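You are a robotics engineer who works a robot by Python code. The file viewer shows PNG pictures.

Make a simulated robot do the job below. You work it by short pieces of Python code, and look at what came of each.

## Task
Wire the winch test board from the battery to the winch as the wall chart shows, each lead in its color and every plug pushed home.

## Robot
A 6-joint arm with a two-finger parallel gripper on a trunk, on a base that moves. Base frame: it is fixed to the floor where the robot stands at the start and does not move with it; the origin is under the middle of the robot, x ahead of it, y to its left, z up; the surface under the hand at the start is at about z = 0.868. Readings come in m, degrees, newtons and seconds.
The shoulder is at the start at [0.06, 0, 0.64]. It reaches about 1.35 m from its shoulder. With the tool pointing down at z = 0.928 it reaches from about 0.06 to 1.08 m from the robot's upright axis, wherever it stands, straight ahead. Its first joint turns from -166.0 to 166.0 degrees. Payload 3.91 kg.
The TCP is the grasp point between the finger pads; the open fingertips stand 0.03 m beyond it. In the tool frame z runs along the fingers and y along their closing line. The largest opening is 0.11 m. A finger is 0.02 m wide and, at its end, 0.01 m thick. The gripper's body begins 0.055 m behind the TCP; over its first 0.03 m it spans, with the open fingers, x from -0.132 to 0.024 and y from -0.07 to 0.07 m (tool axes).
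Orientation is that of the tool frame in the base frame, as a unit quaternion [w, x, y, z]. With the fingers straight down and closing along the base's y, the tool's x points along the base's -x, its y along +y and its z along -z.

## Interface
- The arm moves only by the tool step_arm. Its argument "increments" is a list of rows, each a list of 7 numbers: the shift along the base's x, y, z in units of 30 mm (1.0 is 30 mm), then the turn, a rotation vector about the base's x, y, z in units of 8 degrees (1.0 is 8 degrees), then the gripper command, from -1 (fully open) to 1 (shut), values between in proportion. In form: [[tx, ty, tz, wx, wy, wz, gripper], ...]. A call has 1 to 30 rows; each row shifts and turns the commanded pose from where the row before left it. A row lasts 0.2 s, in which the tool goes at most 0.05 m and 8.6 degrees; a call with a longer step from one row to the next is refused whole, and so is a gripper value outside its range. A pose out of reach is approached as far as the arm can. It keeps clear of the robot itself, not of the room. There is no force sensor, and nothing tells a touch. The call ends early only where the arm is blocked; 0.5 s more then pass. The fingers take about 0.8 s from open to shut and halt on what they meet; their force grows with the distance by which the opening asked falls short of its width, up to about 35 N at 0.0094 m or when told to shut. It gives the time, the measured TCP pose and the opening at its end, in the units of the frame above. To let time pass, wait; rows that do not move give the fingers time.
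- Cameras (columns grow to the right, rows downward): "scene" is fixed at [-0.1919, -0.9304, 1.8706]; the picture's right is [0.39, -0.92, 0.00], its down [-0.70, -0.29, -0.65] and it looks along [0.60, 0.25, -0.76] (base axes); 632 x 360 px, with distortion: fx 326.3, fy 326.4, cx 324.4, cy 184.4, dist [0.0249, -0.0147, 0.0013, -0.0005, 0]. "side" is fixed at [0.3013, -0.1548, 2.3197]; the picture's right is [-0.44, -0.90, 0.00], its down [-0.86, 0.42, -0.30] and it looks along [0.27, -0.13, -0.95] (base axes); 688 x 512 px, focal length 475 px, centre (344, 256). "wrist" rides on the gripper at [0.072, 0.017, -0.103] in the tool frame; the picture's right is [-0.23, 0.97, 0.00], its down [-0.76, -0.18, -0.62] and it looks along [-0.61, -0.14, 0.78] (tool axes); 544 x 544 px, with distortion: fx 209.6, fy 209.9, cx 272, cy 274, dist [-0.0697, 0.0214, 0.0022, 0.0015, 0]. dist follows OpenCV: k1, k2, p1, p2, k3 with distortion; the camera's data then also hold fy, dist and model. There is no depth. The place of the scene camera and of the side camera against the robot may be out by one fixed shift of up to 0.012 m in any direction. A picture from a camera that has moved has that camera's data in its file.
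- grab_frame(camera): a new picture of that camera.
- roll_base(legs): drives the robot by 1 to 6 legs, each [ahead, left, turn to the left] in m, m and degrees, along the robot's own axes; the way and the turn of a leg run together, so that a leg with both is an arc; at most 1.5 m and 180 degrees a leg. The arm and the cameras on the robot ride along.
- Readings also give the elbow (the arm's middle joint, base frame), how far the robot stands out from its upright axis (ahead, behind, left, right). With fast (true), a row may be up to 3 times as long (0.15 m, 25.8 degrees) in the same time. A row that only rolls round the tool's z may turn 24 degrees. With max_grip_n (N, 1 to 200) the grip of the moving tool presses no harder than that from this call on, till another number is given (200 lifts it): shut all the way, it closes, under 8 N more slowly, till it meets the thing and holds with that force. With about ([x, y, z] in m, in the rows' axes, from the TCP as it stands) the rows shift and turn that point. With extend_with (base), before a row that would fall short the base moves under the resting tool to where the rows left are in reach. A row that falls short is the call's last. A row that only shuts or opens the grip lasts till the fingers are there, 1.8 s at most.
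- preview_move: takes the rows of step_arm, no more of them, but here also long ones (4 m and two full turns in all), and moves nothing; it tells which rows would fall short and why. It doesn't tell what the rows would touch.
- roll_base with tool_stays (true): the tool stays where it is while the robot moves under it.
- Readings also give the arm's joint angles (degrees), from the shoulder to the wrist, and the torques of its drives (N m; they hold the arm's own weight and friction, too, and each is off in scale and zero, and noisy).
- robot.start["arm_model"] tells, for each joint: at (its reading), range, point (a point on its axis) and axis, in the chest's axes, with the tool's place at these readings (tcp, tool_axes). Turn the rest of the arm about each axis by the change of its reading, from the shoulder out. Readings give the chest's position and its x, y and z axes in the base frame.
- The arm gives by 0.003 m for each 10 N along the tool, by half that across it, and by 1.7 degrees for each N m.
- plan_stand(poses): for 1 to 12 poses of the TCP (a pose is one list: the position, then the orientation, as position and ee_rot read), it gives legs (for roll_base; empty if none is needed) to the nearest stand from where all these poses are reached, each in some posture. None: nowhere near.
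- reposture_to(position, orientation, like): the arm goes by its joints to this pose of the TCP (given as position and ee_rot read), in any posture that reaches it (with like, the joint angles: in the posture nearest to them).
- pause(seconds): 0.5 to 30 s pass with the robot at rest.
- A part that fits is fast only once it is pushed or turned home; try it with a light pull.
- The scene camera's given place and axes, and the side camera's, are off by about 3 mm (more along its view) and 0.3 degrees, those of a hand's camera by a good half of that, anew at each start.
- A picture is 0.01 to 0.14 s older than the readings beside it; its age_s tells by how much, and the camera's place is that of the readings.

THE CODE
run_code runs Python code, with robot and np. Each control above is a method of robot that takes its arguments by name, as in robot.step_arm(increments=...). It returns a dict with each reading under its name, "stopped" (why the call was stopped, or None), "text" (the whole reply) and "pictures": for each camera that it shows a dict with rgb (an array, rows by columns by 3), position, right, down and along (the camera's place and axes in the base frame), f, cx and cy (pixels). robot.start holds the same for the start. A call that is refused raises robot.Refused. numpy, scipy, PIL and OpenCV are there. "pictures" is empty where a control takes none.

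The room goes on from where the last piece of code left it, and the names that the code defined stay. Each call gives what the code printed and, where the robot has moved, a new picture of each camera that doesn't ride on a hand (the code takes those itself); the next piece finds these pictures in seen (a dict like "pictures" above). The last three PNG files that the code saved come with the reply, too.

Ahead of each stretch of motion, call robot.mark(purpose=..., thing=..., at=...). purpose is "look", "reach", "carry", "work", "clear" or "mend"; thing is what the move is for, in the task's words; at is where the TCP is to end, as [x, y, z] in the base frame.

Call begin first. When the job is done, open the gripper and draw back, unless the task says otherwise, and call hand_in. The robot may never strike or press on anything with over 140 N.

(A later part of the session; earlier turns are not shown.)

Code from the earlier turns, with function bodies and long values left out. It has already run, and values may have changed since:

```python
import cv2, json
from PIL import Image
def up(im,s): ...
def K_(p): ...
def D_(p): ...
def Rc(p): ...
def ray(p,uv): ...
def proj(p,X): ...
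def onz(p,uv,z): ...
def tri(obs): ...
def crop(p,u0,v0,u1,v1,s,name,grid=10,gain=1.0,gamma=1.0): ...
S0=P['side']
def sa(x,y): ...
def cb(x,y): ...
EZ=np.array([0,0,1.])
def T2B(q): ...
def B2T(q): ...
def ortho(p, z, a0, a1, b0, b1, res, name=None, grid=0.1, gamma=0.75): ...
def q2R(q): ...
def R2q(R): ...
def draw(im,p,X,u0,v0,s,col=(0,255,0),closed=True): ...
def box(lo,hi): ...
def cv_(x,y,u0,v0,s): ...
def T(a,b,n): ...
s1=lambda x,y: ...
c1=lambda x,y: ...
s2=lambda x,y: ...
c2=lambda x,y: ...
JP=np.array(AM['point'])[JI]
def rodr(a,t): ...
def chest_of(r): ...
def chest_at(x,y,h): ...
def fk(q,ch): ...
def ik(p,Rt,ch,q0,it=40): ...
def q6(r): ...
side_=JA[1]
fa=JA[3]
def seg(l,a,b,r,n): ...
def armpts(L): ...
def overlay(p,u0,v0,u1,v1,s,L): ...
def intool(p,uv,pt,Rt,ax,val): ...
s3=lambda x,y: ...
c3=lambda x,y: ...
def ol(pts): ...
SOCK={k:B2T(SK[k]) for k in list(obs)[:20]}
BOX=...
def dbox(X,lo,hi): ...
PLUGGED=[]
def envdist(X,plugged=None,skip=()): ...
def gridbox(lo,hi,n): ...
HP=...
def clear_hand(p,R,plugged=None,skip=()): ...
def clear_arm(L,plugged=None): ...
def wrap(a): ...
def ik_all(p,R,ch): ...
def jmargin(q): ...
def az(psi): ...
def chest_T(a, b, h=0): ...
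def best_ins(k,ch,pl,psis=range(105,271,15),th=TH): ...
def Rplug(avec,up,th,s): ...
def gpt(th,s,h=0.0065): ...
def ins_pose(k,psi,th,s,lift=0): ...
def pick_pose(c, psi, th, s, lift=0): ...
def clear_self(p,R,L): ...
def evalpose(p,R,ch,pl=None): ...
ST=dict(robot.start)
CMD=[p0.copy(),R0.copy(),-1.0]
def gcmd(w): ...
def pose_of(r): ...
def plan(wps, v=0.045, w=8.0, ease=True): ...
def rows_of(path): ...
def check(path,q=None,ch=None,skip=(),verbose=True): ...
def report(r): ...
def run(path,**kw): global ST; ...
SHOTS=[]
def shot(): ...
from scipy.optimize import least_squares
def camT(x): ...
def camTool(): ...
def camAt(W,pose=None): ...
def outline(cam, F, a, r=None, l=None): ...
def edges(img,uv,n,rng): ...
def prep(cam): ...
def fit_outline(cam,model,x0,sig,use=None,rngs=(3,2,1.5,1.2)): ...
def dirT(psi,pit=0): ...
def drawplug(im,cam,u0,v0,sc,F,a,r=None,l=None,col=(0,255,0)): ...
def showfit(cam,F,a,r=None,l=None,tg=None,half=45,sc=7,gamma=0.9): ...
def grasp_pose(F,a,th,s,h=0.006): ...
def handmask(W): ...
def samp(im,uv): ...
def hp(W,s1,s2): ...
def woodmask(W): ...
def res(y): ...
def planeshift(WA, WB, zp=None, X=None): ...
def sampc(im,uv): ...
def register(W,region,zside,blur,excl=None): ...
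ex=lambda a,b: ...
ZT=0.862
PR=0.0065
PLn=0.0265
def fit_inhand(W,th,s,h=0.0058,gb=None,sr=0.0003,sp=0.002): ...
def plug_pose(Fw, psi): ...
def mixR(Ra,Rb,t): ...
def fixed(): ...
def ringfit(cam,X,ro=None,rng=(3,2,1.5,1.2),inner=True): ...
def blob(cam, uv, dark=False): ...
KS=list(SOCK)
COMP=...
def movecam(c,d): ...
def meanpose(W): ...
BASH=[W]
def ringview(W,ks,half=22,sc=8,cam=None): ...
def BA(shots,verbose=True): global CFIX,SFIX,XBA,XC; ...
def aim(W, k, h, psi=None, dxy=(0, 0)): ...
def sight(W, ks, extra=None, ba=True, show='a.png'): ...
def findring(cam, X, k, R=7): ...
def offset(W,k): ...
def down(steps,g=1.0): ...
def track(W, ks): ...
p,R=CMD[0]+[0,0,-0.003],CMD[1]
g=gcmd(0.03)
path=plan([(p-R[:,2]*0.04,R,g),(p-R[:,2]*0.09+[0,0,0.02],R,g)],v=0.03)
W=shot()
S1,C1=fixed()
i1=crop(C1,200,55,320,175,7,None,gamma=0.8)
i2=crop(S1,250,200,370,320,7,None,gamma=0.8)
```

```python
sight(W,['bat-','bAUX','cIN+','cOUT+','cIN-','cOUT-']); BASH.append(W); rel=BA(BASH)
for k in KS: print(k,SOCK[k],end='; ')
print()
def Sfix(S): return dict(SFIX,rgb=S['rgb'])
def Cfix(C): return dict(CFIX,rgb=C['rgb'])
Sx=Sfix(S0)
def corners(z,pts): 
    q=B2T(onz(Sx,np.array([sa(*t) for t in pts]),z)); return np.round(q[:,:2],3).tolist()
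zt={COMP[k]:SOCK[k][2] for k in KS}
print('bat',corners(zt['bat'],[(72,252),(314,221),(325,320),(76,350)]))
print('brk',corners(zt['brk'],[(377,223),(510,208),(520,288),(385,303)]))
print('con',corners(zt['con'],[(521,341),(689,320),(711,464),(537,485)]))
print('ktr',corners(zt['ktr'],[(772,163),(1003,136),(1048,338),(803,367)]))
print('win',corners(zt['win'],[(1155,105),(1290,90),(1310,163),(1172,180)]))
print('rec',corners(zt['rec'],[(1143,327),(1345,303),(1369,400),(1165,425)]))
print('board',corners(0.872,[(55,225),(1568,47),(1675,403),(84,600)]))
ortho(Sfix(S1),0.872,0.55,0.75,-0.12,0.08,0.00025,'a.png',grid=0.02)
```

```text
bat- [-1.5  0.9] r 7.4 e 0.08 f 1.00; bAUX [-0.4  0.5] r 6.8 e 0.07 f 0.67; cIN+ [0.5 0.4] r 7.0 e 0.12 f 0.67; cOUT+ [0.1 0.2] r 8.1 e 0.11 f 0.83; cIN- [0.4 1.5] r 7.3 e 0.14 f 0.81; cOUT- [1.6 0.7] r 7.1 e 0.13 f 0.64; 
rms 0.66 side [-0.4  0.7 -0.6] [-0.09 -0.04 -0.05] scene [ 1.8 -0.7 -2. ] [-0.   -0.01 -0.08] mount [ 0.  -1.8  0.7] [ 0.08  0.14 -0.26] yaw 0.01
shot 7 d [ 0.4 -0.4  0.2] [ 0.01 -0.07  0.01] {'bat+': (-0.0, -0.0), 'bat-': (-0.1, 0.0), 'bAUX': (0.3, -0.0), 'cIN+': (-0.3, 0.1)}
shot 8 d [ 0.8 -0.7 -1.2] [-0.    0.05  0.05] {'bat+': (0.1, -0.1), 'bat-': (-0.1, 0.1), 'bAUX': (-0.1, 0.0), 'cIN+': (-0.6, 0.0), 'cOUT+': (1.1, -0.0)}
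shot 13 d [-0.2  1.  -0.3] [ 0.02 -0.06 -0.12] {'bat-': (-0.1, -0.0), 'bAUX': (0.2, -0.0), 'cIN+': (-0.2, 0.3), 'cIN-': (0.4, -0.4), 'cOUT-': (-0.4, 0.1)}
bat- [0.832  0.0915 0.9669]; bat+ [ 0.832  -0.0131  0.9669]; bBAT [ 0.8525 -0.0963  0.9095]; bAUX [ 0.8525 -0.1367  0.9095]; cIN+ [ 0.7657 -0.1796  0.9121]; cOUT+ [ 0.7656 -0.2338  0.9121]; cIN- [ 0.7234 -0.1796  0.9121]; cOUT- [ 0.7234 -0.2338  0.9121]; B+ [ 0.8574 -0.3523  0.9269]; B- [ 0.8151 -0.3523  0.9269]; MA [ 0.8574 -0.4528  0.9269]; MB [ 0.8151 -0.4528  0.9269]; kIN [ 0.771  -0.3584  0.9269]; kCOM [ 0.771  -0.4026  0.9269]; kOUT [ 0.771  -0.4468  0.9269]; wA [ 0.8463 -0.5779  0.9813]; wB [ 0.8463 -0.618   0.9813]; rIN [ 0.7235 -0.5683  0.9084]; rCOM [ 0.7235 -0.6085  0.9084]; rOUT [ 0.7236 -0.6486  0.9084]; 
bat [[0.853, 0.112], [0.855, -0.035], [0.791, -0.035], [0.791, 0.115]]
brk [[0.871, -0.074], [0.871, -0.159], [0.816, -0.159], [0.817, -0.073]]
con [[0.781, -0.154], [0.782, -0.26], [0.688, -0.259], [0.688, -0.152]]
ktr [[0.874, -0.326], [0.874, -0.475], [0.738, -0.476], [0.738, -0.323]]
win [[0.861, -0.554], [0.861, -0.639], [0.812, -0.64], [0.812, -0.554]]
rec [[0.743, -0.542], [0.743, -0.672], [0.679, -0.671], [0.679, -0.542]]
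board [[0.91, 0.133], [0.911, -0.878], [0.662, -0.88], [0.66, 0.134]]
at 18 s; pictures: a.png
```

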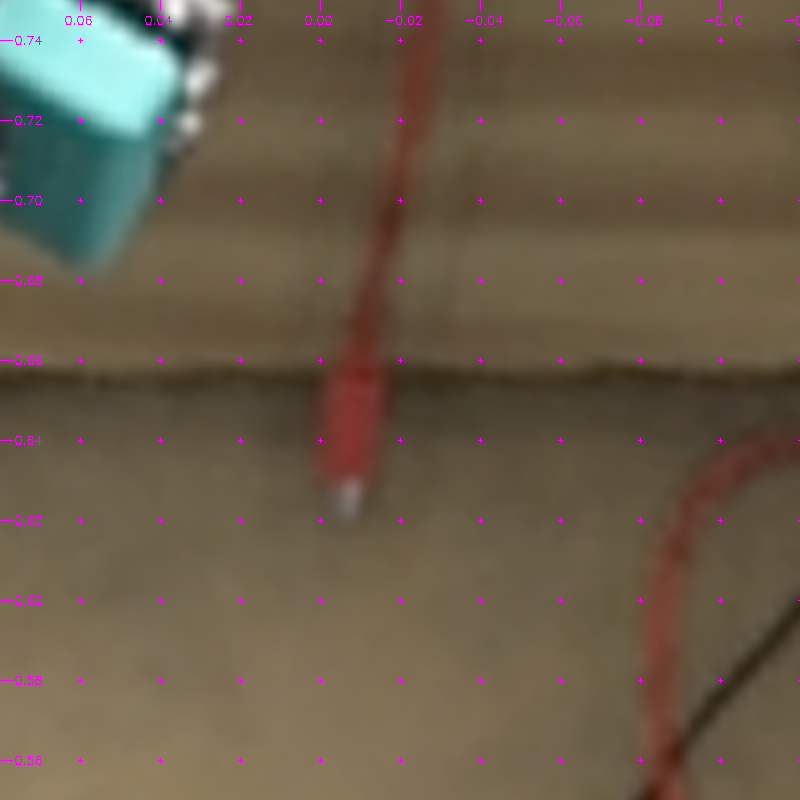

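```python
BOX.update(board=([0.66,-0.88,0.85],[0.911,0.134,0.873]),battery=([0.790,-0.036,0.87],[0.856,0.115,0.967]),breaker=([0.815,-0.16,0.87],[0.872,-0.073,0.910]),connector=([0.687,-0.26,0.87],[0.782,-0.152,0.912]),
 contactor=([0.737,-0.476,0.87],[0.875,-0.323,0.927]),wbox=([0.811,-0.641,0.87],[0.862,-0.553,0.982]),receiver=([0.678,-0.672,0.87],[0.744,-0.541,0.909]))
def ev1(p,R,ch,pl=None,wrist=0):
    out=[]
    for q in ik_all(p,R,ch):
        if q[4]<0 and wrist==0: continue
        L=fk(q,ch)[2]; ca=clear_arm(L,pl)
        out.append('q=%s arm=%.0f %s self=%.0f'%(np.round(q).astype(int),ca[0]*1e3,ca[1],clear_self(p,R,L)*1e3))
    h=clear_hand(p,R,pl); return 'hand=%.0f %s | '%(h[0]*1e3,h[1])+' | '.join(out)
for st in [(0,0),(0,0.25)]:
    ch=chest_T(*st); print('stand',st)
    for k,pl,psis in [('bBAT',['bat+'],(170,180,190,200)),('bAUX',['bat+','bBAT'],(160,170,180)),('cIN+',['bat+','bBAT','bAUX'],(120,140,160)),('cIN-',['bat+','bBAT','bAUX','cIN+'],(120,140)),('bat-',['bat+'],(140,160,200))]:
        for psi in psis: print(' ',k,psi,ev1(*ins_pose(k,psi,32,1),ch,pl))
    for n,c,psi in [('redB1',[0.423,-0.103],182),('redB2',[0.422,-0.147],180),('bk1',[0.44,-0.011],150),('bk2',[0.413,-0.043],150),('drag',[0.57,0.03],165)]:
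        print(' ',n,ev1(*pick_pose([*c,ZT+0.0065],psi,32,1),ch))
```

```text
stand (0, 0)
  bBAT 170 hand=0 body/battery | q=[ 27   4 110 -13   8  14] arm=57 wrist/battery self=57
  bBAT 180 hand=8 body/battery | q=[ 30   4 110  49  13 -54] arm=57 fore/card self=57
  bBAT 190 hand=22 body/battery | q=[ 33   5 109  64  23 -75] arm=31 fore/card self=55
  bBAT 200 hand=9 cam/connector | q=[ 36   7 107  67  33 -85] arm=5 fore/card self=52
  bAUX 160 hand=16 body/battery | q=[ 27   5 109 -49  13  55] arm=60 wrist/battery self=57
  bAUX 170 hand=23 fing/plug bBAT | q=[ 30   5 109  10   8 -10] arm=53 fore/card self=57
  bAUX 180 hand=21 cam/connector | q=[ 34   5 109  55  15 -62] arm=25 fore/card self=56
  cIN+ 120 hand=31 fing/connector | q=[ 21   4 110 -67  51  96] arm=70 wrist/battery self=43
  cIN+ 140 hand=31 fing/connector | q=[ 26   0 115 -68  30  83] arm=84 wrist/connector self=53
  cIN+ 160 hand=31 fing/connector | q=[ 33  -2 117 -33   9  36] arm=28 wrist/card self=57
  cIN- 120 hand=33 fing/connector | q=[ 22   0 114 -68  50  96] arm=103 wrist/board self=43
  cIN- 140 hand=35 fing/connector | q=[ 27  -4 119 -68  29  83] arm=80 wrist/card self=53
  bat- 140 hand=33 fing/battery | q=[  1   7 100 -63  54  89] arm=100 wrist/battery self=44
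  bat- 160 hand=33 fing/battery | q=[  5   2 106 -59  33  73] arm=99 wrist/battery self=54
  bat- 200 hand=31 fing/battery | q=[ 18   1 108  49  22 -57] arm=97 wrist/battery self=57
  redB1 hand=13 housing/table | q=[ 33  -7 119  -8  98 -15] arm=10 wrist/card self=9
  redB2 hand=-4 body/card | q=[ 38  -6 118 -10  98 -18] arm=-29 wrist/card self=10
  bk1 hand=13 housing/table | q=[ 29  -7 120  10  98  18] arm=38 wrist/card self=15
  bk2 hand=13 housing/table | q=[ 34  -9 122   8  99  14] arm=2 wrist/card self=14
  drag hand=2 housing/board | q=[ 21   5 106   7 100  12] arm=96 wrist/battery self=12
stand (0, 0.25)
  bBAT 170 hand=0 body/battery | q=[ 48  11 101  56  19 -65] arm=57 wrist/battery self=56
  bBAT 180 hand=8 body/battery | q=[ 50  13  99  64  30 -78] arm=70 wrist/battery self=53
  bBAT 190 hand=22 body/battery | q=[ 53  15  97  65  40 -86] arm=65 fore/card self=50
  bBAT 200 hand=9 cam/connector | q=[ 54  17  93  65  51 -91] arm=44 fore/card self=45
  bAUX 160 hand=16 body/battery | q=[ 48  12 100  38  13 -42] arm=60 wrist/battery self=57
  bAUX 170 hand=23 fing/plug bBAT | q=[ 51  13  99  58  22 -68] arm=68 wrist/connector self=56
  bAUX 180 hand=21 cam/connector | q=[ 53  15  97  64  32 -79] arm=59 fore/card self=53
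  cIN+ 120 hand=31 fing/connector | q=[ 43  10 103 -65  33  82] arm=70 wrist/battery self=52
  cIN+ 140 hand=31 fing/connector | q=[ 49   7 106 -43  12  47] arm=83 wrist/connector self=57
  cIN+ 160 hand=31 fing/connector | q=[ 55   8 105  55  17 -63] arm=39 wrist/card self=56
  cIN- 120 hand=33 fing/connector | q=[ 45   6 107 -66  31  83] arm=103 wrist/board self=52
  cIN- 140 hand=35 fing/connector | q=[ 51   4 110 -39  11  42] arm=68 wrist/card self=57
  bat- 140 hand=33 fing/battery | q=[ 24   4 104 -59  35  75] arm=99 wrist/battery self=53
  bat- 160 hand=33 fing/battery | q=[ 30   2 107 -29  16  33] arm=99 wrist/battery self=58
  bat- 200 hand=31 fing/battery | q=[ 42   5 102  61  41 -80] arm=97 wrist/battery self=51
  redB1 hand=13 housing/table | q=[ 56   4 108 -20  93 -36] arm=10 wrist/card self=15
  redB2 hand=-4 body/card | q=[ 60   6 105 -20  93 -38] arm=-34 wrist/card self=16
  bk1 hand=13 housing/table | q=[ 54   2 110  -3 100  -5] arm=38 wrist/card self=8
  bk2 hand=13 housing/table | q=[ 58   2 110  -5  99  -9] arm=6 wrist/card self=7
  drag hand=2 housing/board | q=[ 42  11 100  -4 101  -8] arm=88 wrist/battery self=5
at 18 s; pictures: none, as the robot has not moved
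```

```python
ring=[JP[4]+sg*0.036*side_+0.037*(np.cos(t)*fa+np.sin(t)*np.cross(side_,fa)) for sg in(-1,0,1) for t in np.linspace(0,2*np.pi,10,endpoint=False)]
ARM=seg(1,JP[1],JP[2],0.075,10)+seg(2,JP[2]-0.04*side_,JP[2]+0.04*side_,0.07,3)+seg(2,JP[3]-0.12*fa,JP[3],0.056,4)+seg(3,JP[3],JP[4]-0.05*fa,0.048,16)+[(3,c,0.013) for c in ring]+seg(3,JP[4]-0.005*side_,JP[4]+0.005*side_,0.046,2)+seg(4,JP[4],JP[5],0.036,4)
AN=['upper']*10+['elbow']*7+['fore']*16+['wrist']*36
ARL=np.array([a[0] for a in ARM]);ARC=np.array([a[1] for a in ARM]);ARR=np.array([a[2] for a in ARM])
def armpts(L):
    Rs=np.array([l[0] for l in L])[ARL];ts=np.array([l[1] for l in L])[ARL]; return np.einsum('nij,nj->ni',Rs,ARC)+ts,ARR
Rd=Rplug(az(171),EZ,-4,1); tip=T2B([0.641,-0.008,0.866]); pd=tip-Rd[:,2]*0.03
g=gcmd(0.036)
path=plan([(T2B([0.665,0.01,1.0]),mixR(CMD[1],Rd,0.7),g),(pd+[0,0,0.04],Rd,g),(pd,Rd,g)],v=0.035); check(path)
robot.mark(purpose='reach',thing='first red lead, free plug on the board edge',at=[float(v) for v in pd])
run(path); print(ST['joint torques'])
W=shot(); crop(W,190,150,370,330,5,'a.png')
```

```text
n=10 hand 18 housing/battery@9 arm 124 wrist/board@9 self 34 jm 37 dq 13 min|j6| 43 q [ 21.  -1. 110.  -1.  67.   7.]
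t=20.6 TCP(bench) [ 0.6388 -0.0086  0.8931] err mm [-0.1 -0.9 -2.8] deg [ 0.17 -0.12  0.01] open 0.0364 q [ 21.6  -1.3 110.1  -0.2  67.    6.3] stopped None
[0.05, -28.98, 0.18, -13.22, -0.17, -0.32, -0.11]
at 21 s; pictures: scene, side, a.png
```

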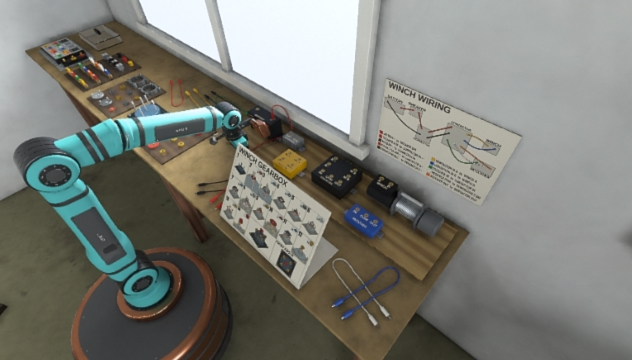

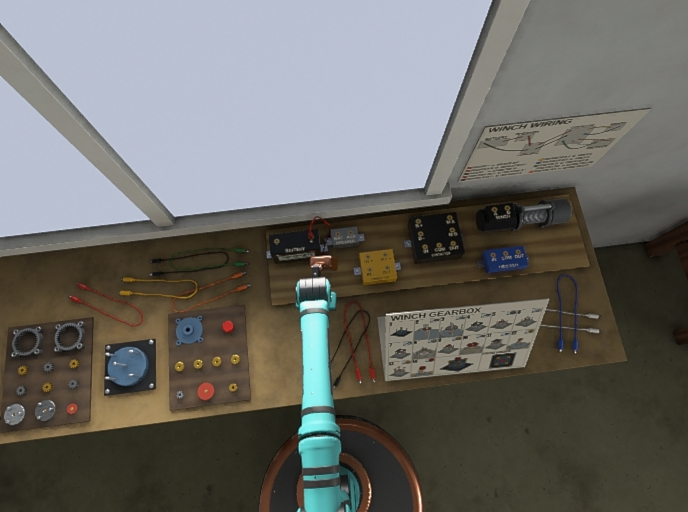

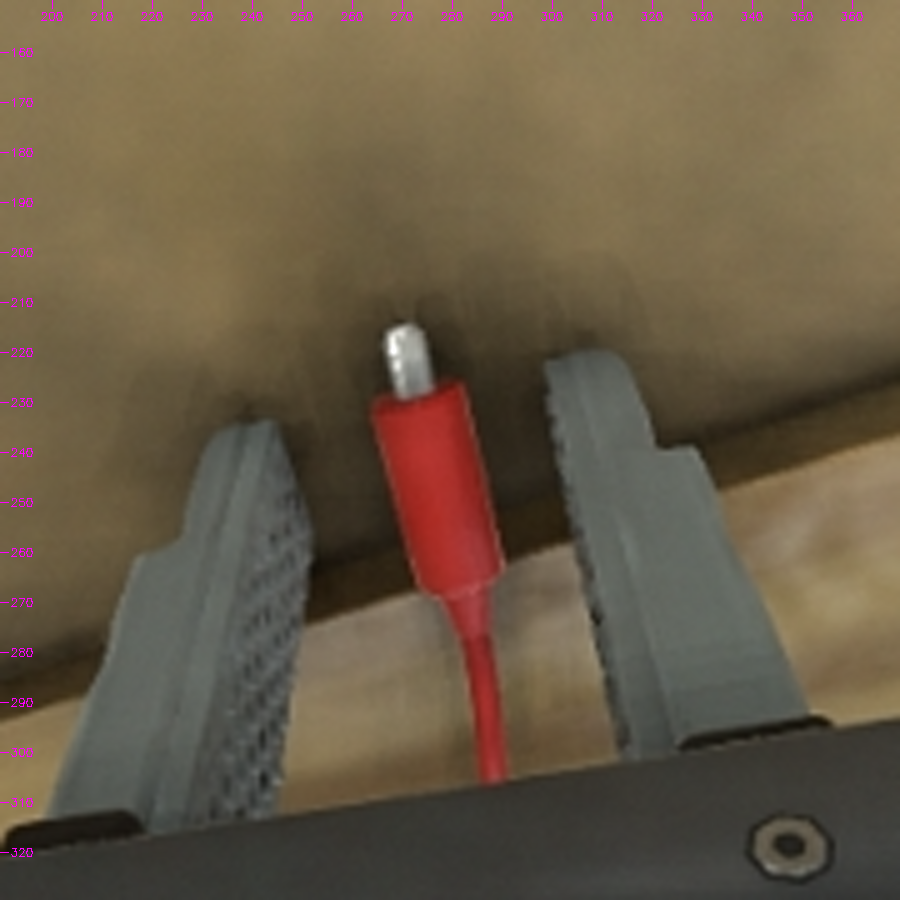

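```python
run([(CMD[0],CMD[1],1.0)])
cG=T2B([0.583,0.018,ZT+0.0065])
R1=Rplug(az(165),EZ,16,1); p1=cG-R1@gpt(16,1,0.0065)+[0,0,0.003]
R2=Rplug(az(165),EZ,28,1); p2=cG-R2@gpt(28,1,0.0065)+[0,0,0.004]+az(165)*-0.004
robot.mark(purpose='carry',thing='first red lead, free plug to the flat bench',at=[float(v) for v in p1])
path=plan([(CMD[0]+T2B([-0.02,0.006,0.008]),mixR(CMD[1],R1,0.3),1.0),(p1+[0,0,0.004],R1,1.0)],v=0.025)+[(p1,R1,1.0)]
check(path); run(path)
robot.mark(purpose='reach',thing='first red lead, tilted grip on the free plug',at=[float(v) for v in p2])
run([(p1,R1,gcmd(0.028))])
path=plan([(p2,R2,gcmd(0.028))],w=6)+[(p2,R2,gcmd(0.028))]; check(path); run(path); print(ST['joint torques'])
W=shot(); 
def fit_lying(W,F0,psi0,zs=None,free_z=False,pose=None,use=None):
    cam=camAt(W,pose); zs=ZT if zs is None else zs
    model=lambda x:(np.array([x[0],x[1],zs+PR+x[3]]),dirT(x[2],x[4]))
    x,tg,rms=fit_outline(cam,model,[F0[0],F0[1],psi0,0,0],[0.003,0.003,5,0.01 if free_z else 1e-5,1e-3],use=use)
    return model(x),x,tg,rms,cam
crop(W,190,150,370,330,5,'a.png')
S1,C1=fixed(); i1=crop(C1,200,75,320,195,6,None,gamma=0.8);i2=crop(S1,250,210,370,330,6,None,gamma=0.8)
Image.fromarray(np.hstack([i1,i2])).save('b.png')
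```

```text
t=21.4 TCP(bench) [ 0.6387 -0.0086  0.8927] err mm [-0.3 -1.  -3.2] deg [ 0.17 -0.12  0.01] open 0.0115 q [ 21.6  -1.3 110.1  -0.2  67.    6.3] stopped None
n=5 hand 25 housing/battery@0 arm 121 wrist/board@4 self 21 jm 28 dq 7 min|j6| 71 q [ 20.   1. 108.   4.  86.  13.]
t=23.0 TCP(bench) [0.5904 0.0127 0.894 ] err mm [ 0.3 -3.4 -2.6] deg [-0.03 -0.25  0.11] open 0.0115 q [ 20.9   0.7 108.8   3.6  85.8  12.2] stopped None
t=23.5 TCP(bench) [0.59   0.0125 0.8938] err mm [-0.  -3.6 -2.8] deg [ 0.08 -0.14  0.1 ] open 0.0283 q [ 20.9   0.6 108.8   3.6  85.9  12.1] stopped None
n=5 hand 11 housing/battery@3 arm 100 wrist/plug bat+@3 self 12 jm 18 dq 4 min|j6| 88 q [ 21.   6. 105.   6.  97.  12.]
t=25.2 TCP(bench) [0.5962 0.0115 0.8961] err mm [ 0.  -2.9 -1.1] deg [-0.07  0.18 -0.09] open 0.0283 q [ 21.8   5.3 105.    5.7  97.1  11.5] stopped None
[0.4, -37.68, 0.11, -12.65, 0.06, 0.35, 0.11]
at 25 s; pictures: scene, side, a.png, b.png
```

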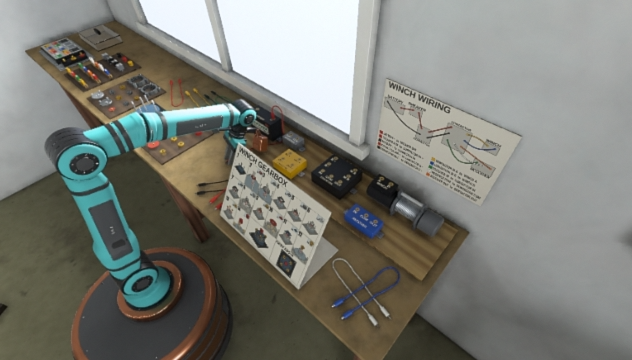

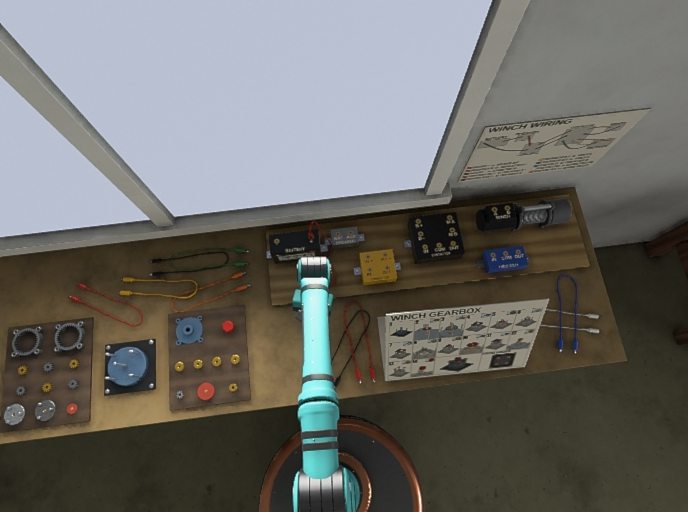

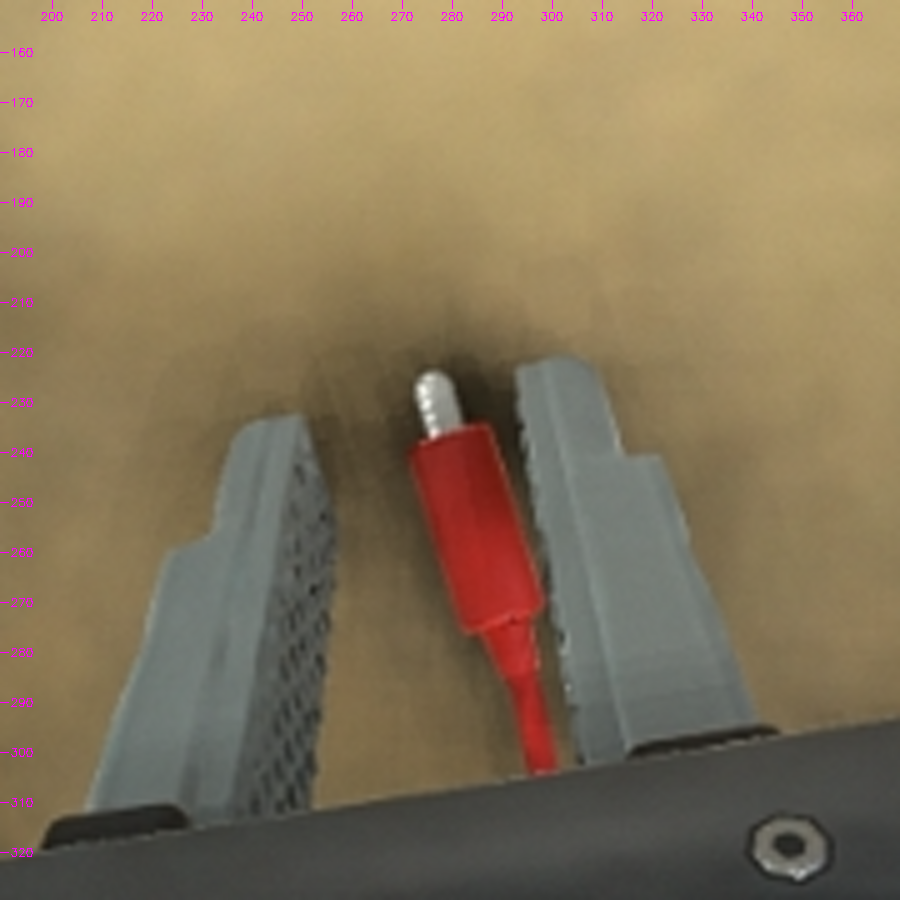

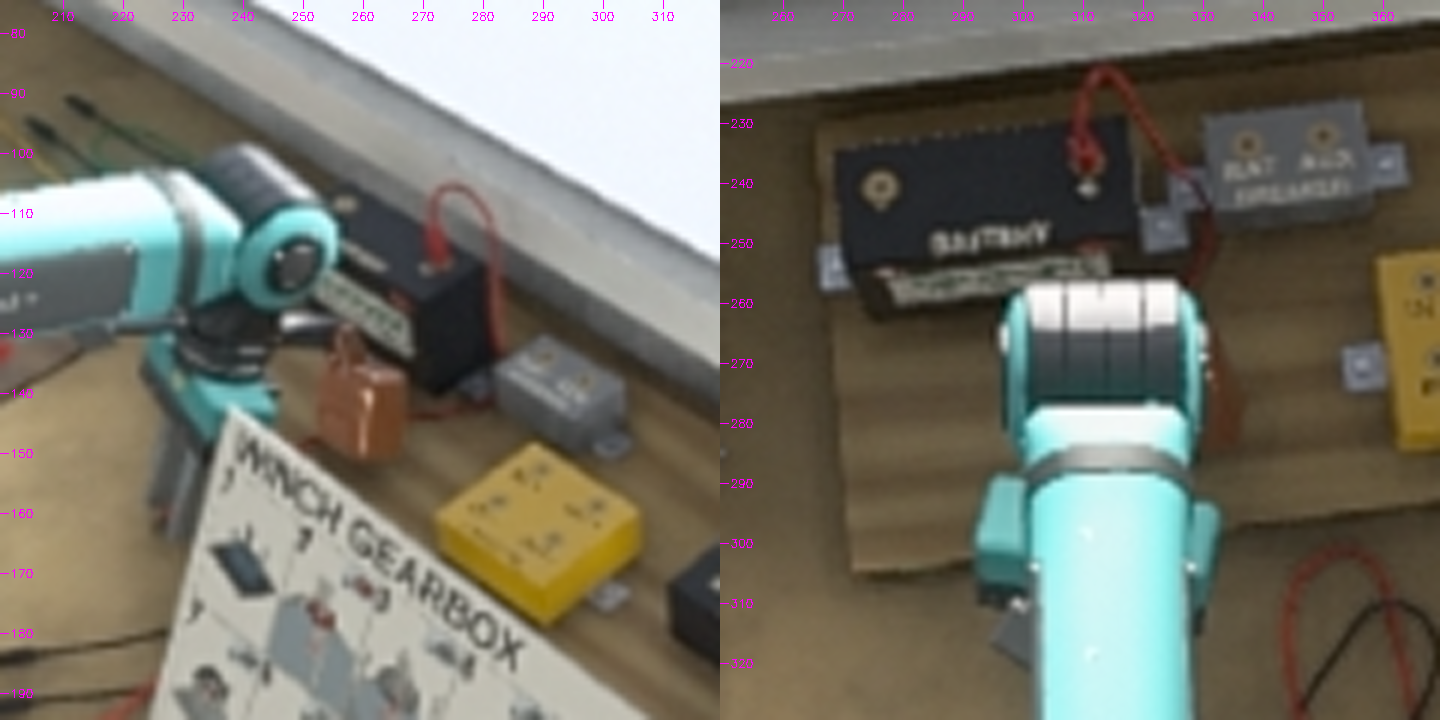

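```python
def rebase(d):
    CMD[0]=CMD[0]+d
    for w in SHOTS: w['cmd']=(w['cmd'][0]+d,w['cmd'][1])
print(np.round(np.array([B2T(meanpose(dict(w,usecmd=False))[0]-w['cmd'][0]) for w in SHOTS]).T*1e3,1))
rebase(T2B([0,-0.0018,-0.0012]))
def lying(W,uvF,psi0,zs=None,show='a.png'):
    mp=meanpose(W); cam=camAt(W,mp); zs=ZT if zs is None else zs
    F0=onz(cam,np.array(uvF,float),zs+PR) if len(uvF)==2 else np.array(uvF)
    (F2,a2),x2,_,rms2,_=fit_lying(W,F0,psi0,zs,True,mp)
    (F,a),x,tg,rms,cam=fit_lying(W,F0,psi0,zs,False,mp)
    print('face',B2T(F),'psi %.1f rms %.2f'%(x[2],rms),'| by size dz %.1f'%(x2[3]*1e3),'| pose-cmd',np.round(B2T(mp[0]-W['cmd'][0])*1e3,1))
    if show: Image.fromarray(showfit(cam,F,a,tg=tg,sc=7,gamma=0.7)).save(show)
    return F,a,mp[0]-W['cmd'][0]
lying(SHOTS[4],(270.3,219.5),135,show=None)
F,a,d=lying(W,(279.8,236.5),160)
GB=0.0195
for th in(28,26):
    pg,Rg=grasp_pose(F,a,th,1); print(th,B2T(pg),ev1(pg,Rg,chest_of(ST)))
```

```text
[[ 0.5 -0.9 -1.3 -2.2 -0.6 -0.7  0.8  0.7  0.8  0.5 -0.1  0.2  0.4  1.  -0.1 -0.4]
 [-0.9  0.6 -1.2 -1.3 -0.2 -0.7 -2.4 -3.2 -2.1 -2.2 -1.8 -1.  -1.4 -3.2 -1.3 -3.2]
 [-1.4  1.3 -2.  -2.1 -0.2 -1.1  2.1 -0.8 -0.2  1.7  2.3  4.1 -4.5 -1.4 -1.1  0.1]]
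face [0.406  0.0931 0.8685] psi 135.5 rms 0.34 | by size dz 1.4 | pose-cmd [-0.4  1.1  0.6]
face [0.5819 0.0192 0.8685] psi 172.0 rms 0.33 | by size dz 6.5 | pose-cmd [-0.3 -1.   0.9]
28 [0.6105 0.0152 0.8937] hand=-2 housing/battery | q=[ 20   7 103   3  97   6] arm=84 wrist/plug bat+ self=11
26 [0.61   0.0153 0.8938] hand=0 housing/battery | q=[ 20   6 104   3  96   6] arm=91 wrist/plug bat+ self=12
at 25 s; pictures: a.png
```

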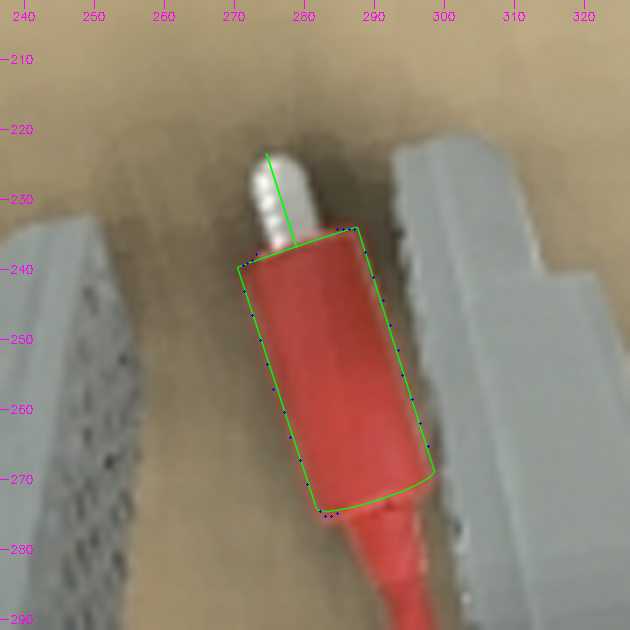

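```python
def unroll(W,F,a,pose=None,res=0.00006,gamma=0.8):
    # picture resampled on the plane through the plug's axis that faces the camera
    cam=camAt(W,pose or meanpose(W)) if 'cmd' in W else W
    v=cam['position']-F; e2=np.cross(a,v); e2/=np.linalg.norm(e2)
    tt,ss=np.meshgrid(np.arange(0.015,-0.042,-res),np.arange(-0.011,0.011,res))
    uv=proj(cam,F+tt.reshape(-1,1)*a+ss.reshape(-1,1)*e2).reshape(*tt.shape,2).astype(np.float32)
    im=(255*(cv2.remap(W['rgb'],uv[...,0],uv[...,1],cv2.INTER_CUBIC)/255.)**gamma).astype(np.uint8).copy()
    for t in(0.01,0,-PLn): x=int((0.015-t)/res); cv2.line(im,(x,0),(x,50),(0,255,0),1); cv2.line(im,(x,im.shape[0]-50),(x,im.shape[0]),(0,255,0),1)
    for s in(-PR,0,PR): y=int((0.011+s)/res); cv2.line(im,(0,y),(40,y),(0,255,0),1); cv2.line(im,(im.shape[1]-40,y),(im.shape[1],y),(0,255,0),1)
    return im
F4,a4,_=lying(SHOTS[4],(270.3,219.5),135,show=None)
Image.fromarray(np.vstack([unroll(SHOTS[4],F4,a4),unroll(W,F,a)])).save('a.png')
for w,F_,ps in((SHOTS[2],F4,135.3),(SHOTS[3],F4,135.3),(SHOTS[4],F4,135.3),(W,F,172),(SHOTS[-2],T2B([0.632,-0.007,0.869]),172)):
    cam=camAt(w,meanpose(w)); model=lambda x:(np.array([x[0],x[1],ZT+PR+x[3]]),dirT(x[2],x[4]))
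    x,tg,rms=fit_outline(cam,model,[F_[0],F_[1],ps,0,0 if w is not SHOTS[-2] else -18],[0.003,0.003,5,0.01,15]); print(B2T(model(x)[0]),x[2:],rms)
```

```text
face [0.406  0.0931 0.8685] psi 135.5 rms 0.34 | by size dz 1.4 | pose-cmd [-0.4  1.1  0.6]
[0.4068 0.0923 0.8714] [135.934    0.0029  -3.6737] 0.28022941118470895
[0.4058 0.0928 0.8705] [136.2148   0.002   -3.385 ] 0.27326995683658944
[0.4062 0.0933 0.8703] [134.9378   0.0018   1.9975] 0.30679655281610957
[0.5836 0.0192 0.8669] [172.5022  -0.0016 -21.691 ] 0.3651783283234265
[ 0.6301 -0.0052  0.8752] [169.2445   0.0067   4.4078] 0.2987939740206347
at 25 s; pictures: a.png
```

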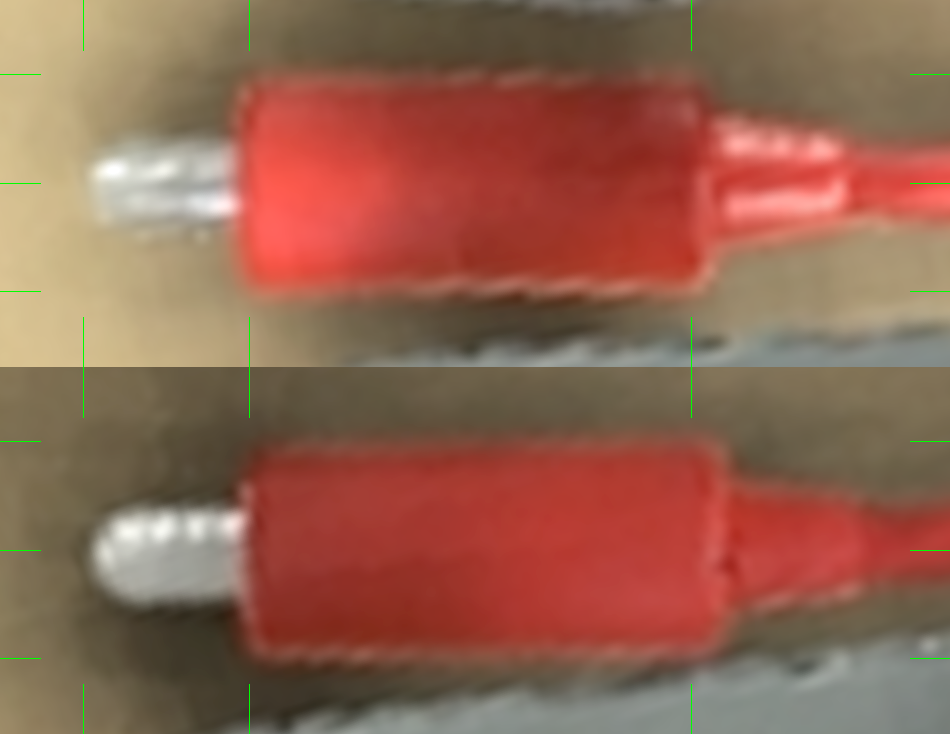

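```python
p6,R6=SHOTS[6]['pose']
s4=lambda x,y:cv_(x-840,y,250,200,7); c4=lambda x,y:cv_(x,y,200,55,7)
for a_,b_ in [((1218,63),(360,83)),((1338,155),(468,133)),((1228,228),(440,178)),((1110,135),(330,133)),((1222,268),(425,212)),((1340,200),(462,175))]:
    X,e=tri([(SFIX,s4(*a_)),(CFIX,c4(*b_))]); print(R6.T@(X-p6),e)
p,R=meanpose(W)
im=crop(Cfix(C1),235,105,290,160,14,None,gamma=0.8)
for e in box([-.132,-.047,-.128],[-.09,.047,-.061]): draw(im,CFIX,e@R.T+p,235,105,14)
for e in box(*BOX['battery']): draw(im,CFIX,T2B(e),235,105,14,(255,0,0))
Image.fromarray(im).save('a.png')
```

```text
[-0.1527 -0.0132 -0.1017] [array([-1.5,  6.3]), array([ 3.6, -2.4])]
[-0.1423 -0.0563 -0.0703] [array([ 1.3, -4.4]), array([-2.7,  1.6])]
[-0.0916 -0.0199 -0.0635] [array([ 2. , -6.4]), array([-4. ,  2.2])]
[-0.1005  0.0241 -0.0948] [array([-1.2,  4.9]), array([ 2.8, -1.8])]
[-0.0704 -0.0203 -0.0634] [array([ 1.8, -6.1]), array([-3.8,  2.1])]
[-0.1197 -0.0595 -0.0659] [array([ 1.4, -4.6]), array([-2.8,  1.6])]
at 25 s; pictures: a.png
```

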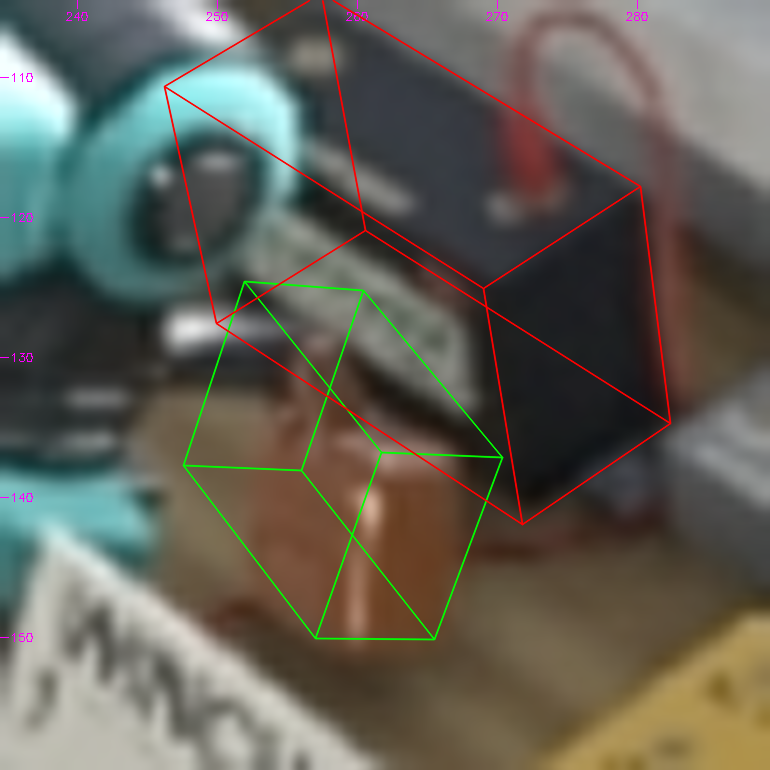

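```python
hb=gridbox([-.132,-.054,-.128],[-.09,.035,-.061],(3,6,5)); hb[:,0]+=np.maximum(0,-hb[:,2]-0.075)*0.2
HP[0]=('housing',hb,0.0)
HX=np.vstack([h[1] for h in HP]);HR=np.concatenate([[h[2]]*len(h[1]) for h in HP]);HN=sum([[h[0]]*len(h[1]) for h in HP],[]);HSEL=np.array([n in('housing','brk','cam') for n in HN])
WA=W
pg,Rg=grasp_pose(F,dirT(170),28,1,h=0.006); pg=pg-d*[1,1,0]
path=plan([(pg,Rg,gcmd(0.024))],v=0.01)+[(pg,Rg,gcmd(0.024))]; check(path); run(path); print(ST['joint torques'])
W=shot()
def texreg(WA,WB,zs):
    # pose of picture B against picture A from the surface's texture
    A_=camAt(WA,meanpose(WA));B0=camAt(WB,meanpose(WB))
    def wm(W):
        im=cv2.GaussianBlur(W['rgb'],(0,0),1).astype(float); ok=(im[...,1]>0.7*im[...,0])&(im[...,2]<0.75*im[...,0])&(im[...,0]>60)
        return cv2.erode((ok&(handmask(W)>0)).astype(np.uint8),np.ones((17,17),np.uint8)).astype(float)
    vv,uu=np.nonzero(wm(WA)); X=onz(A_,np.c_[uu,vv][::3].astype(float),zs); Xt=B2T(X)
    X=X[(np.linalg.norm(X-A_['position'],axis=1)<0.27)&(samp(wm(WB),proj(B0,X))>0.99)&(np.linalg.norm(X-WA['tcp'],axis=1)>0.05)&(Xt[:,0]>0.37)&((Xt[:,0]<0.645)==(zs<0.868))&(Xt[:,1]<0.2)]
    ha,hb_=hp(WA,1.3,5),hp(WB,1.3,5); va=samp(ha,proj(A_,X))
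    f=lambda y:np.r_[va-y[6]*samp(hb_,proj(movecam(B0,y),X)),y[3:6]*1.0]
    s_=least_squares(f,[0,0,0,0,0,0,1],x_scale=[1e-3]*6+[.1],loss='soft_l1',f_scale=0.003)
    print('texreg',np.round(B2T(s_.x[:3])*1e3,1),np.round(np.degrees(s_.x[3:6]),2),len(X),'corr %.2f'%np.corrcoef(va,va-s_.fun[:-3])[0,1]); return A_,movecam(B0,s_.x)
def heights(A_,B_,F,a,ts=(0.006,0,-0.0265,-0.035)):
    # height of marks along the plug, by matching patches
    ga,gb_=[np.log(c['rgb'].astype(float)+10) for c in(A_,B_)]; e2=np.cross(EZ,a); out=[]
    for t in ts:
        w=0.0035 if (t>0 or t<-0.03) else 0.004
        G=np.array([[i,j] for i in np.linspace(-0.005,0.005,21) for j in np.linspace(-w,w,13)])
        uv=proj(A_,F+a*t+G[:,:1]*a+G[:,1:]*e2); va=sampc(ga,uv); va=va-va.mean(0); sc=[]; zs=np.arange(-0.01,0.025,0.0002)
        for z in zs:
            vb=sampc(gb_,proj(B_,onz(A_,uv,F[2]+z))); vb=vb-vb.mean(0); sc.append((va*vb).sum()/np.sqrt((va**2).sum()*(vb**2).sum()))
        out.append((t,round(zs[np.argmax(sc)]*1e3,1),round(max(sc),2)))
    print(out)
A_,B_=texreg(WA,W,ZT); heights(A_,B_,F,a)
F2,a2,d2=lying(W,F,172)
```

```text
n=3 hand 9 housing/battery@1 arm 84 wrist/plug bat+@1 self 11 jm 18 dq 2 min|j6| 97 q [ 21.   7. 103.   4.  97.   8.]
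t=26.1 TCP(bench) [0.6116 0.0151 0.8928] err mm [ 1.  -0.1 -0.9] deg [-0.08 -0.13 -0.32] open 0.0247 q [ 20.8   6.6 103.6   3.9  97.1   7.9] stopped None
[-0.51, -36.99, -0.96, -12.93, 0.1, 0.23, -0.12]
texreg [-14.8  22.2  -3.9] [-1.97 -0.4   0.7 ] 32064 corr 0.05
[(0.006, np.float64(-2.0), np.float64(0.53)), (0, np.float64(4.8), np.float64(0.45)), (-0.0265, np.float64(13.6), np.float64(0.03)), (-0.035, np.float64(-9.2), np.float64(0.09))]
face [0.5805 0.0179 0.8685] psi 177.1 rms 0.24 | by size dz 10.4 | pose-cmd [ 0.3 -0.2 -0.4]
at 26 s; pictures: scene, side, a.png
```

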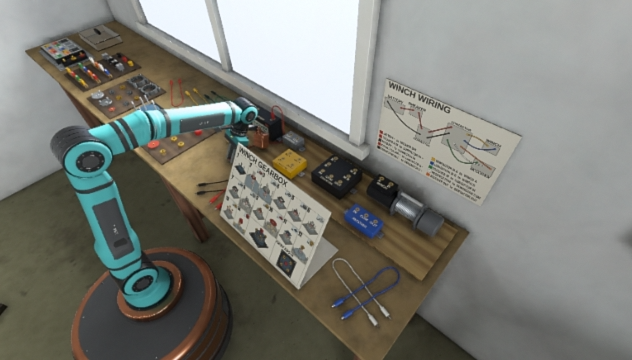

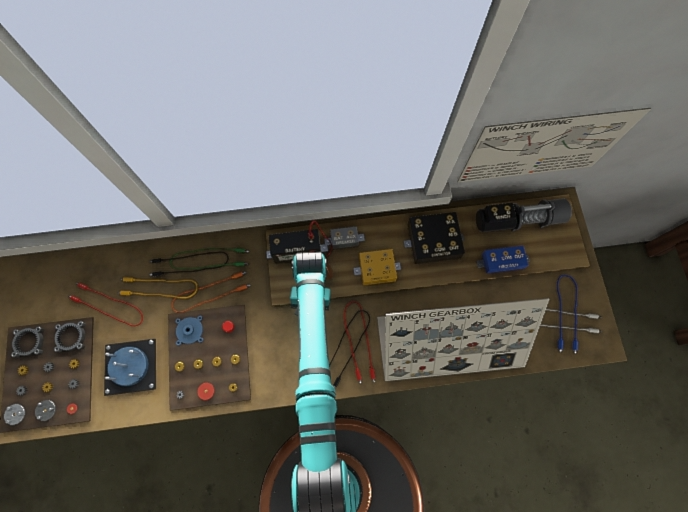

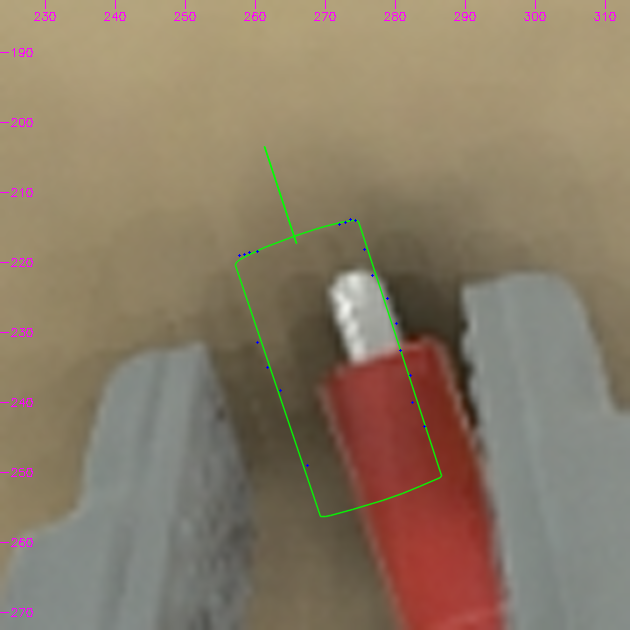

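```python
Image.fromarray(np.hstack([crop(w,100,60,460,340,2.5,None,grid=20,gamma=0.8) for w in(WA,W)])).save('a.png')
S2,C2=fixed()
Image.fromarray(np.hstack([crop(c,215,100,295,175,11,None,gamma=0.7) for c in(C1,C2)])).save('b.png')
```

```text
at 26 s; pictures: a.png, b.png
```

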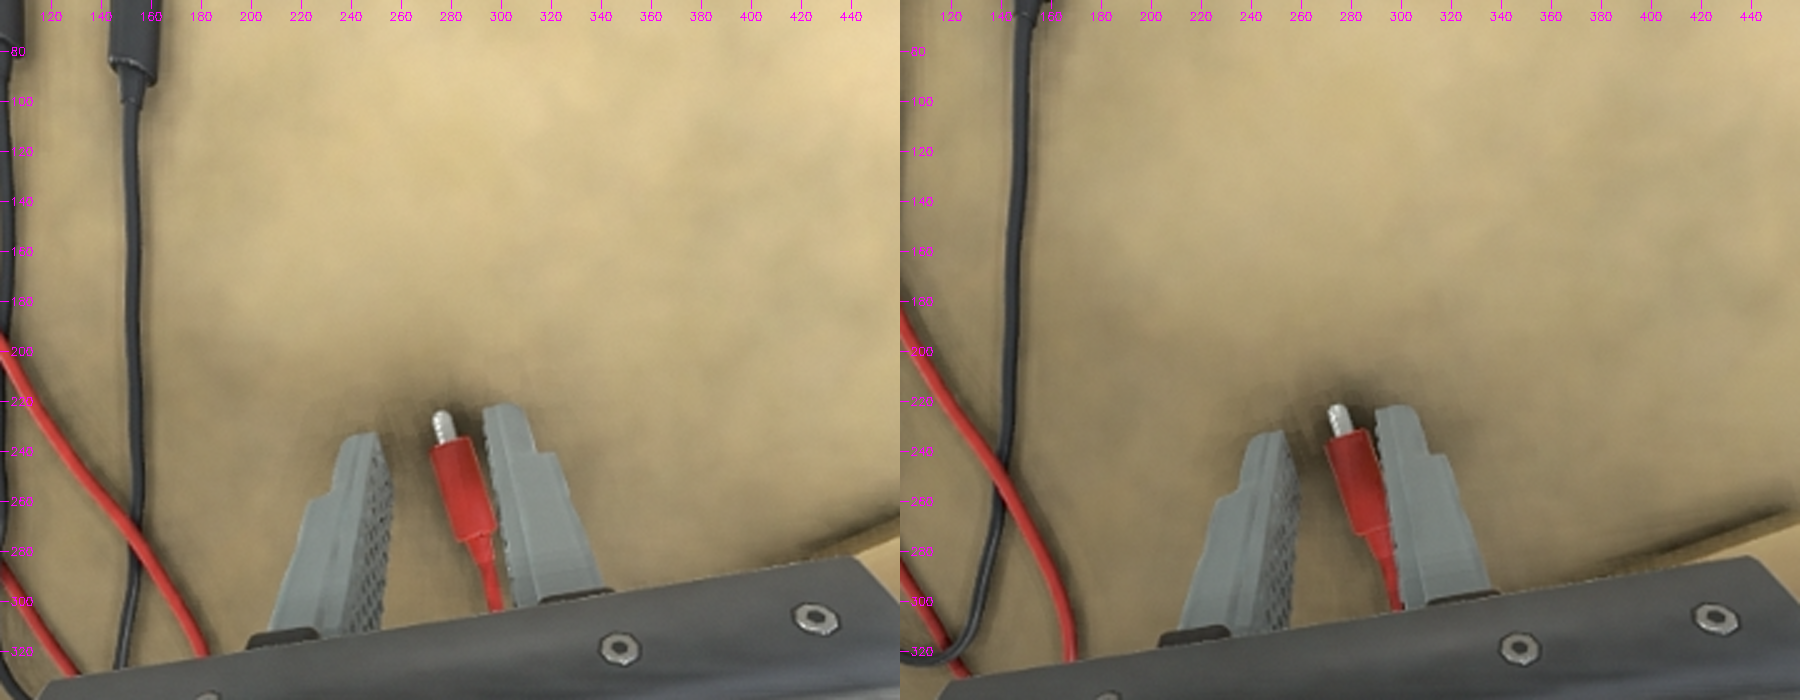

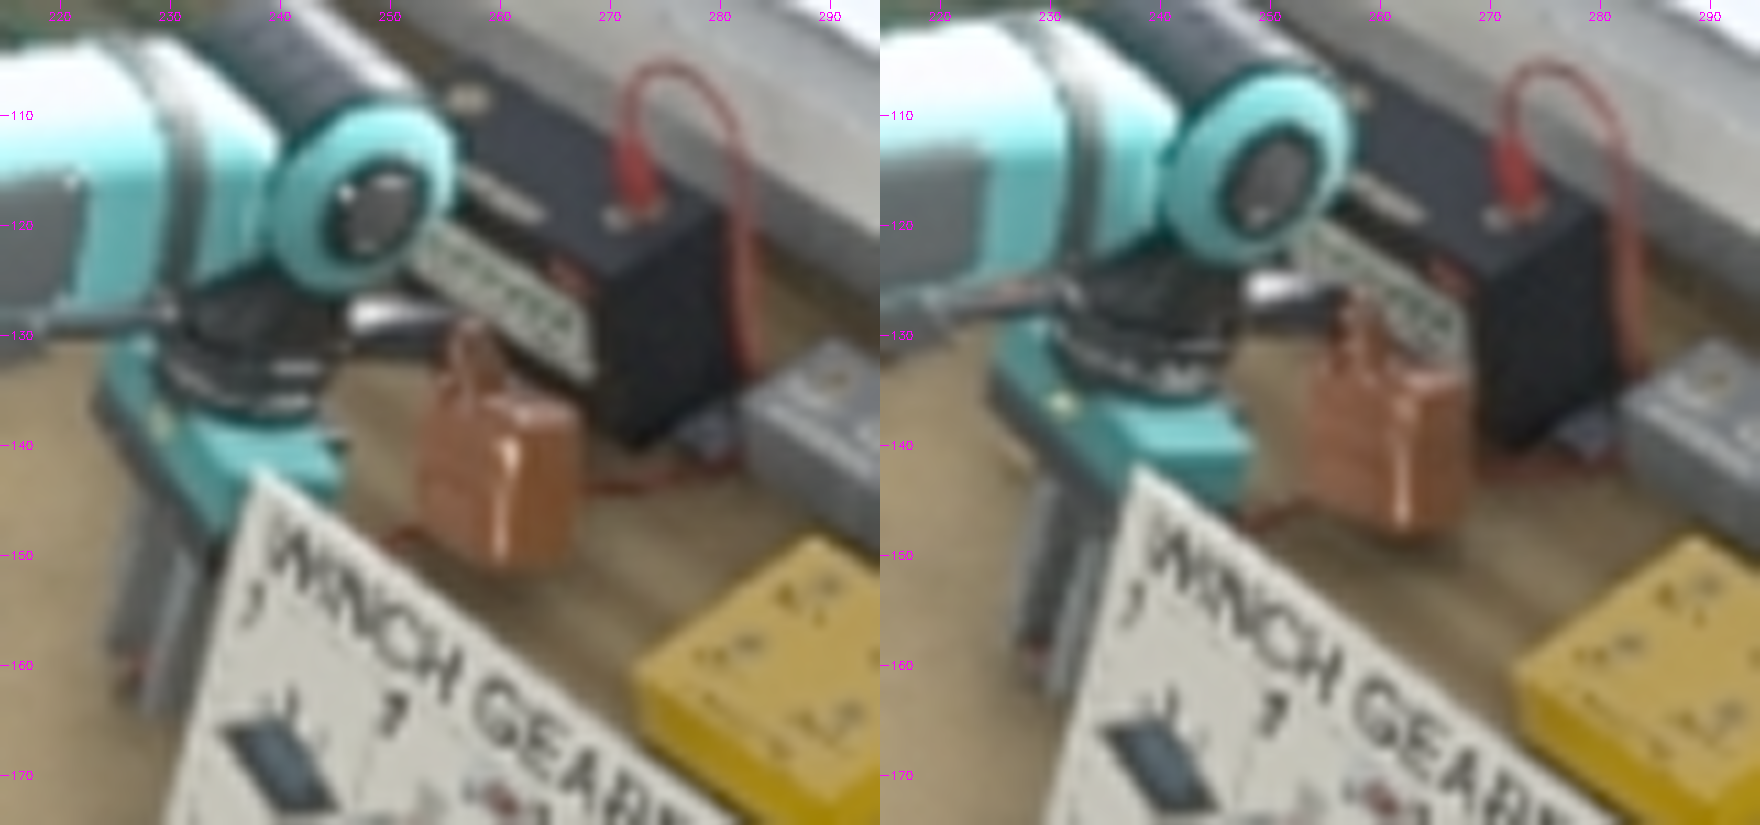

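```python
robot.mark(purpose='mend',thing='first red lead, free plug farther from the battery',at=[float(v) for v in CMD[0]+az(170)*0.035])
run([(CMD[0],CMD[1],1.0)])
cG=CMD[0]+CMD[1]@gpt(28,1,0.006)+az(165)*0.038
R1=Rplug(az(167),EZ,24,1); p1=cG-R1@gpt(24,1,0.006)+[0,0,0.002]
path=plan([(p1+[0,0,0.002],R1,1.0)],v=0.018)+[(p1,R1,1.0)]; check(path); run(path)
run([(p1,R1,gcmd(0.06))])
W=shot(); crop(W,190,150,370,330,5,'a.png')
```

```text
t=26.7 TCP(bench) [0.6116 0.0147 0.8929] err mm [ 1.  -0.5 -0.8] deg [ 0.2  -0.25 -0.14] open 0.0116 q [ 20.9   6.6 103.6   4.   97.1   7.5] stopped None
n=5 hand 15 housing/board@0 arm 93 wrist/plug bat+@0 self 12 jm 18 dq 2 min|j6| 93 q [ 20.   2. 108.   5.  93.  11.]
t=28.3 TCP(bench) [0.5722 0.025  0.8958] err mm [-0.8  0.3 -0.2] deg [ 0.19  0.37 -0.16] open 0.0116 q [ 20.2   1.8 108.6   4.9  93.4  10.9] stopped None
t=29.1 TCP(bench) [0.5713 0.0248 0.8953] err mm [-1.7  0.1 -0.7] deg [ 0.12 -0.11 -0.02] open 0.0599 q [ 20.2   1.6 108.7   4.9  93.   10.9] stopped None
at 29 s; pictures: scene, side, a.png
```

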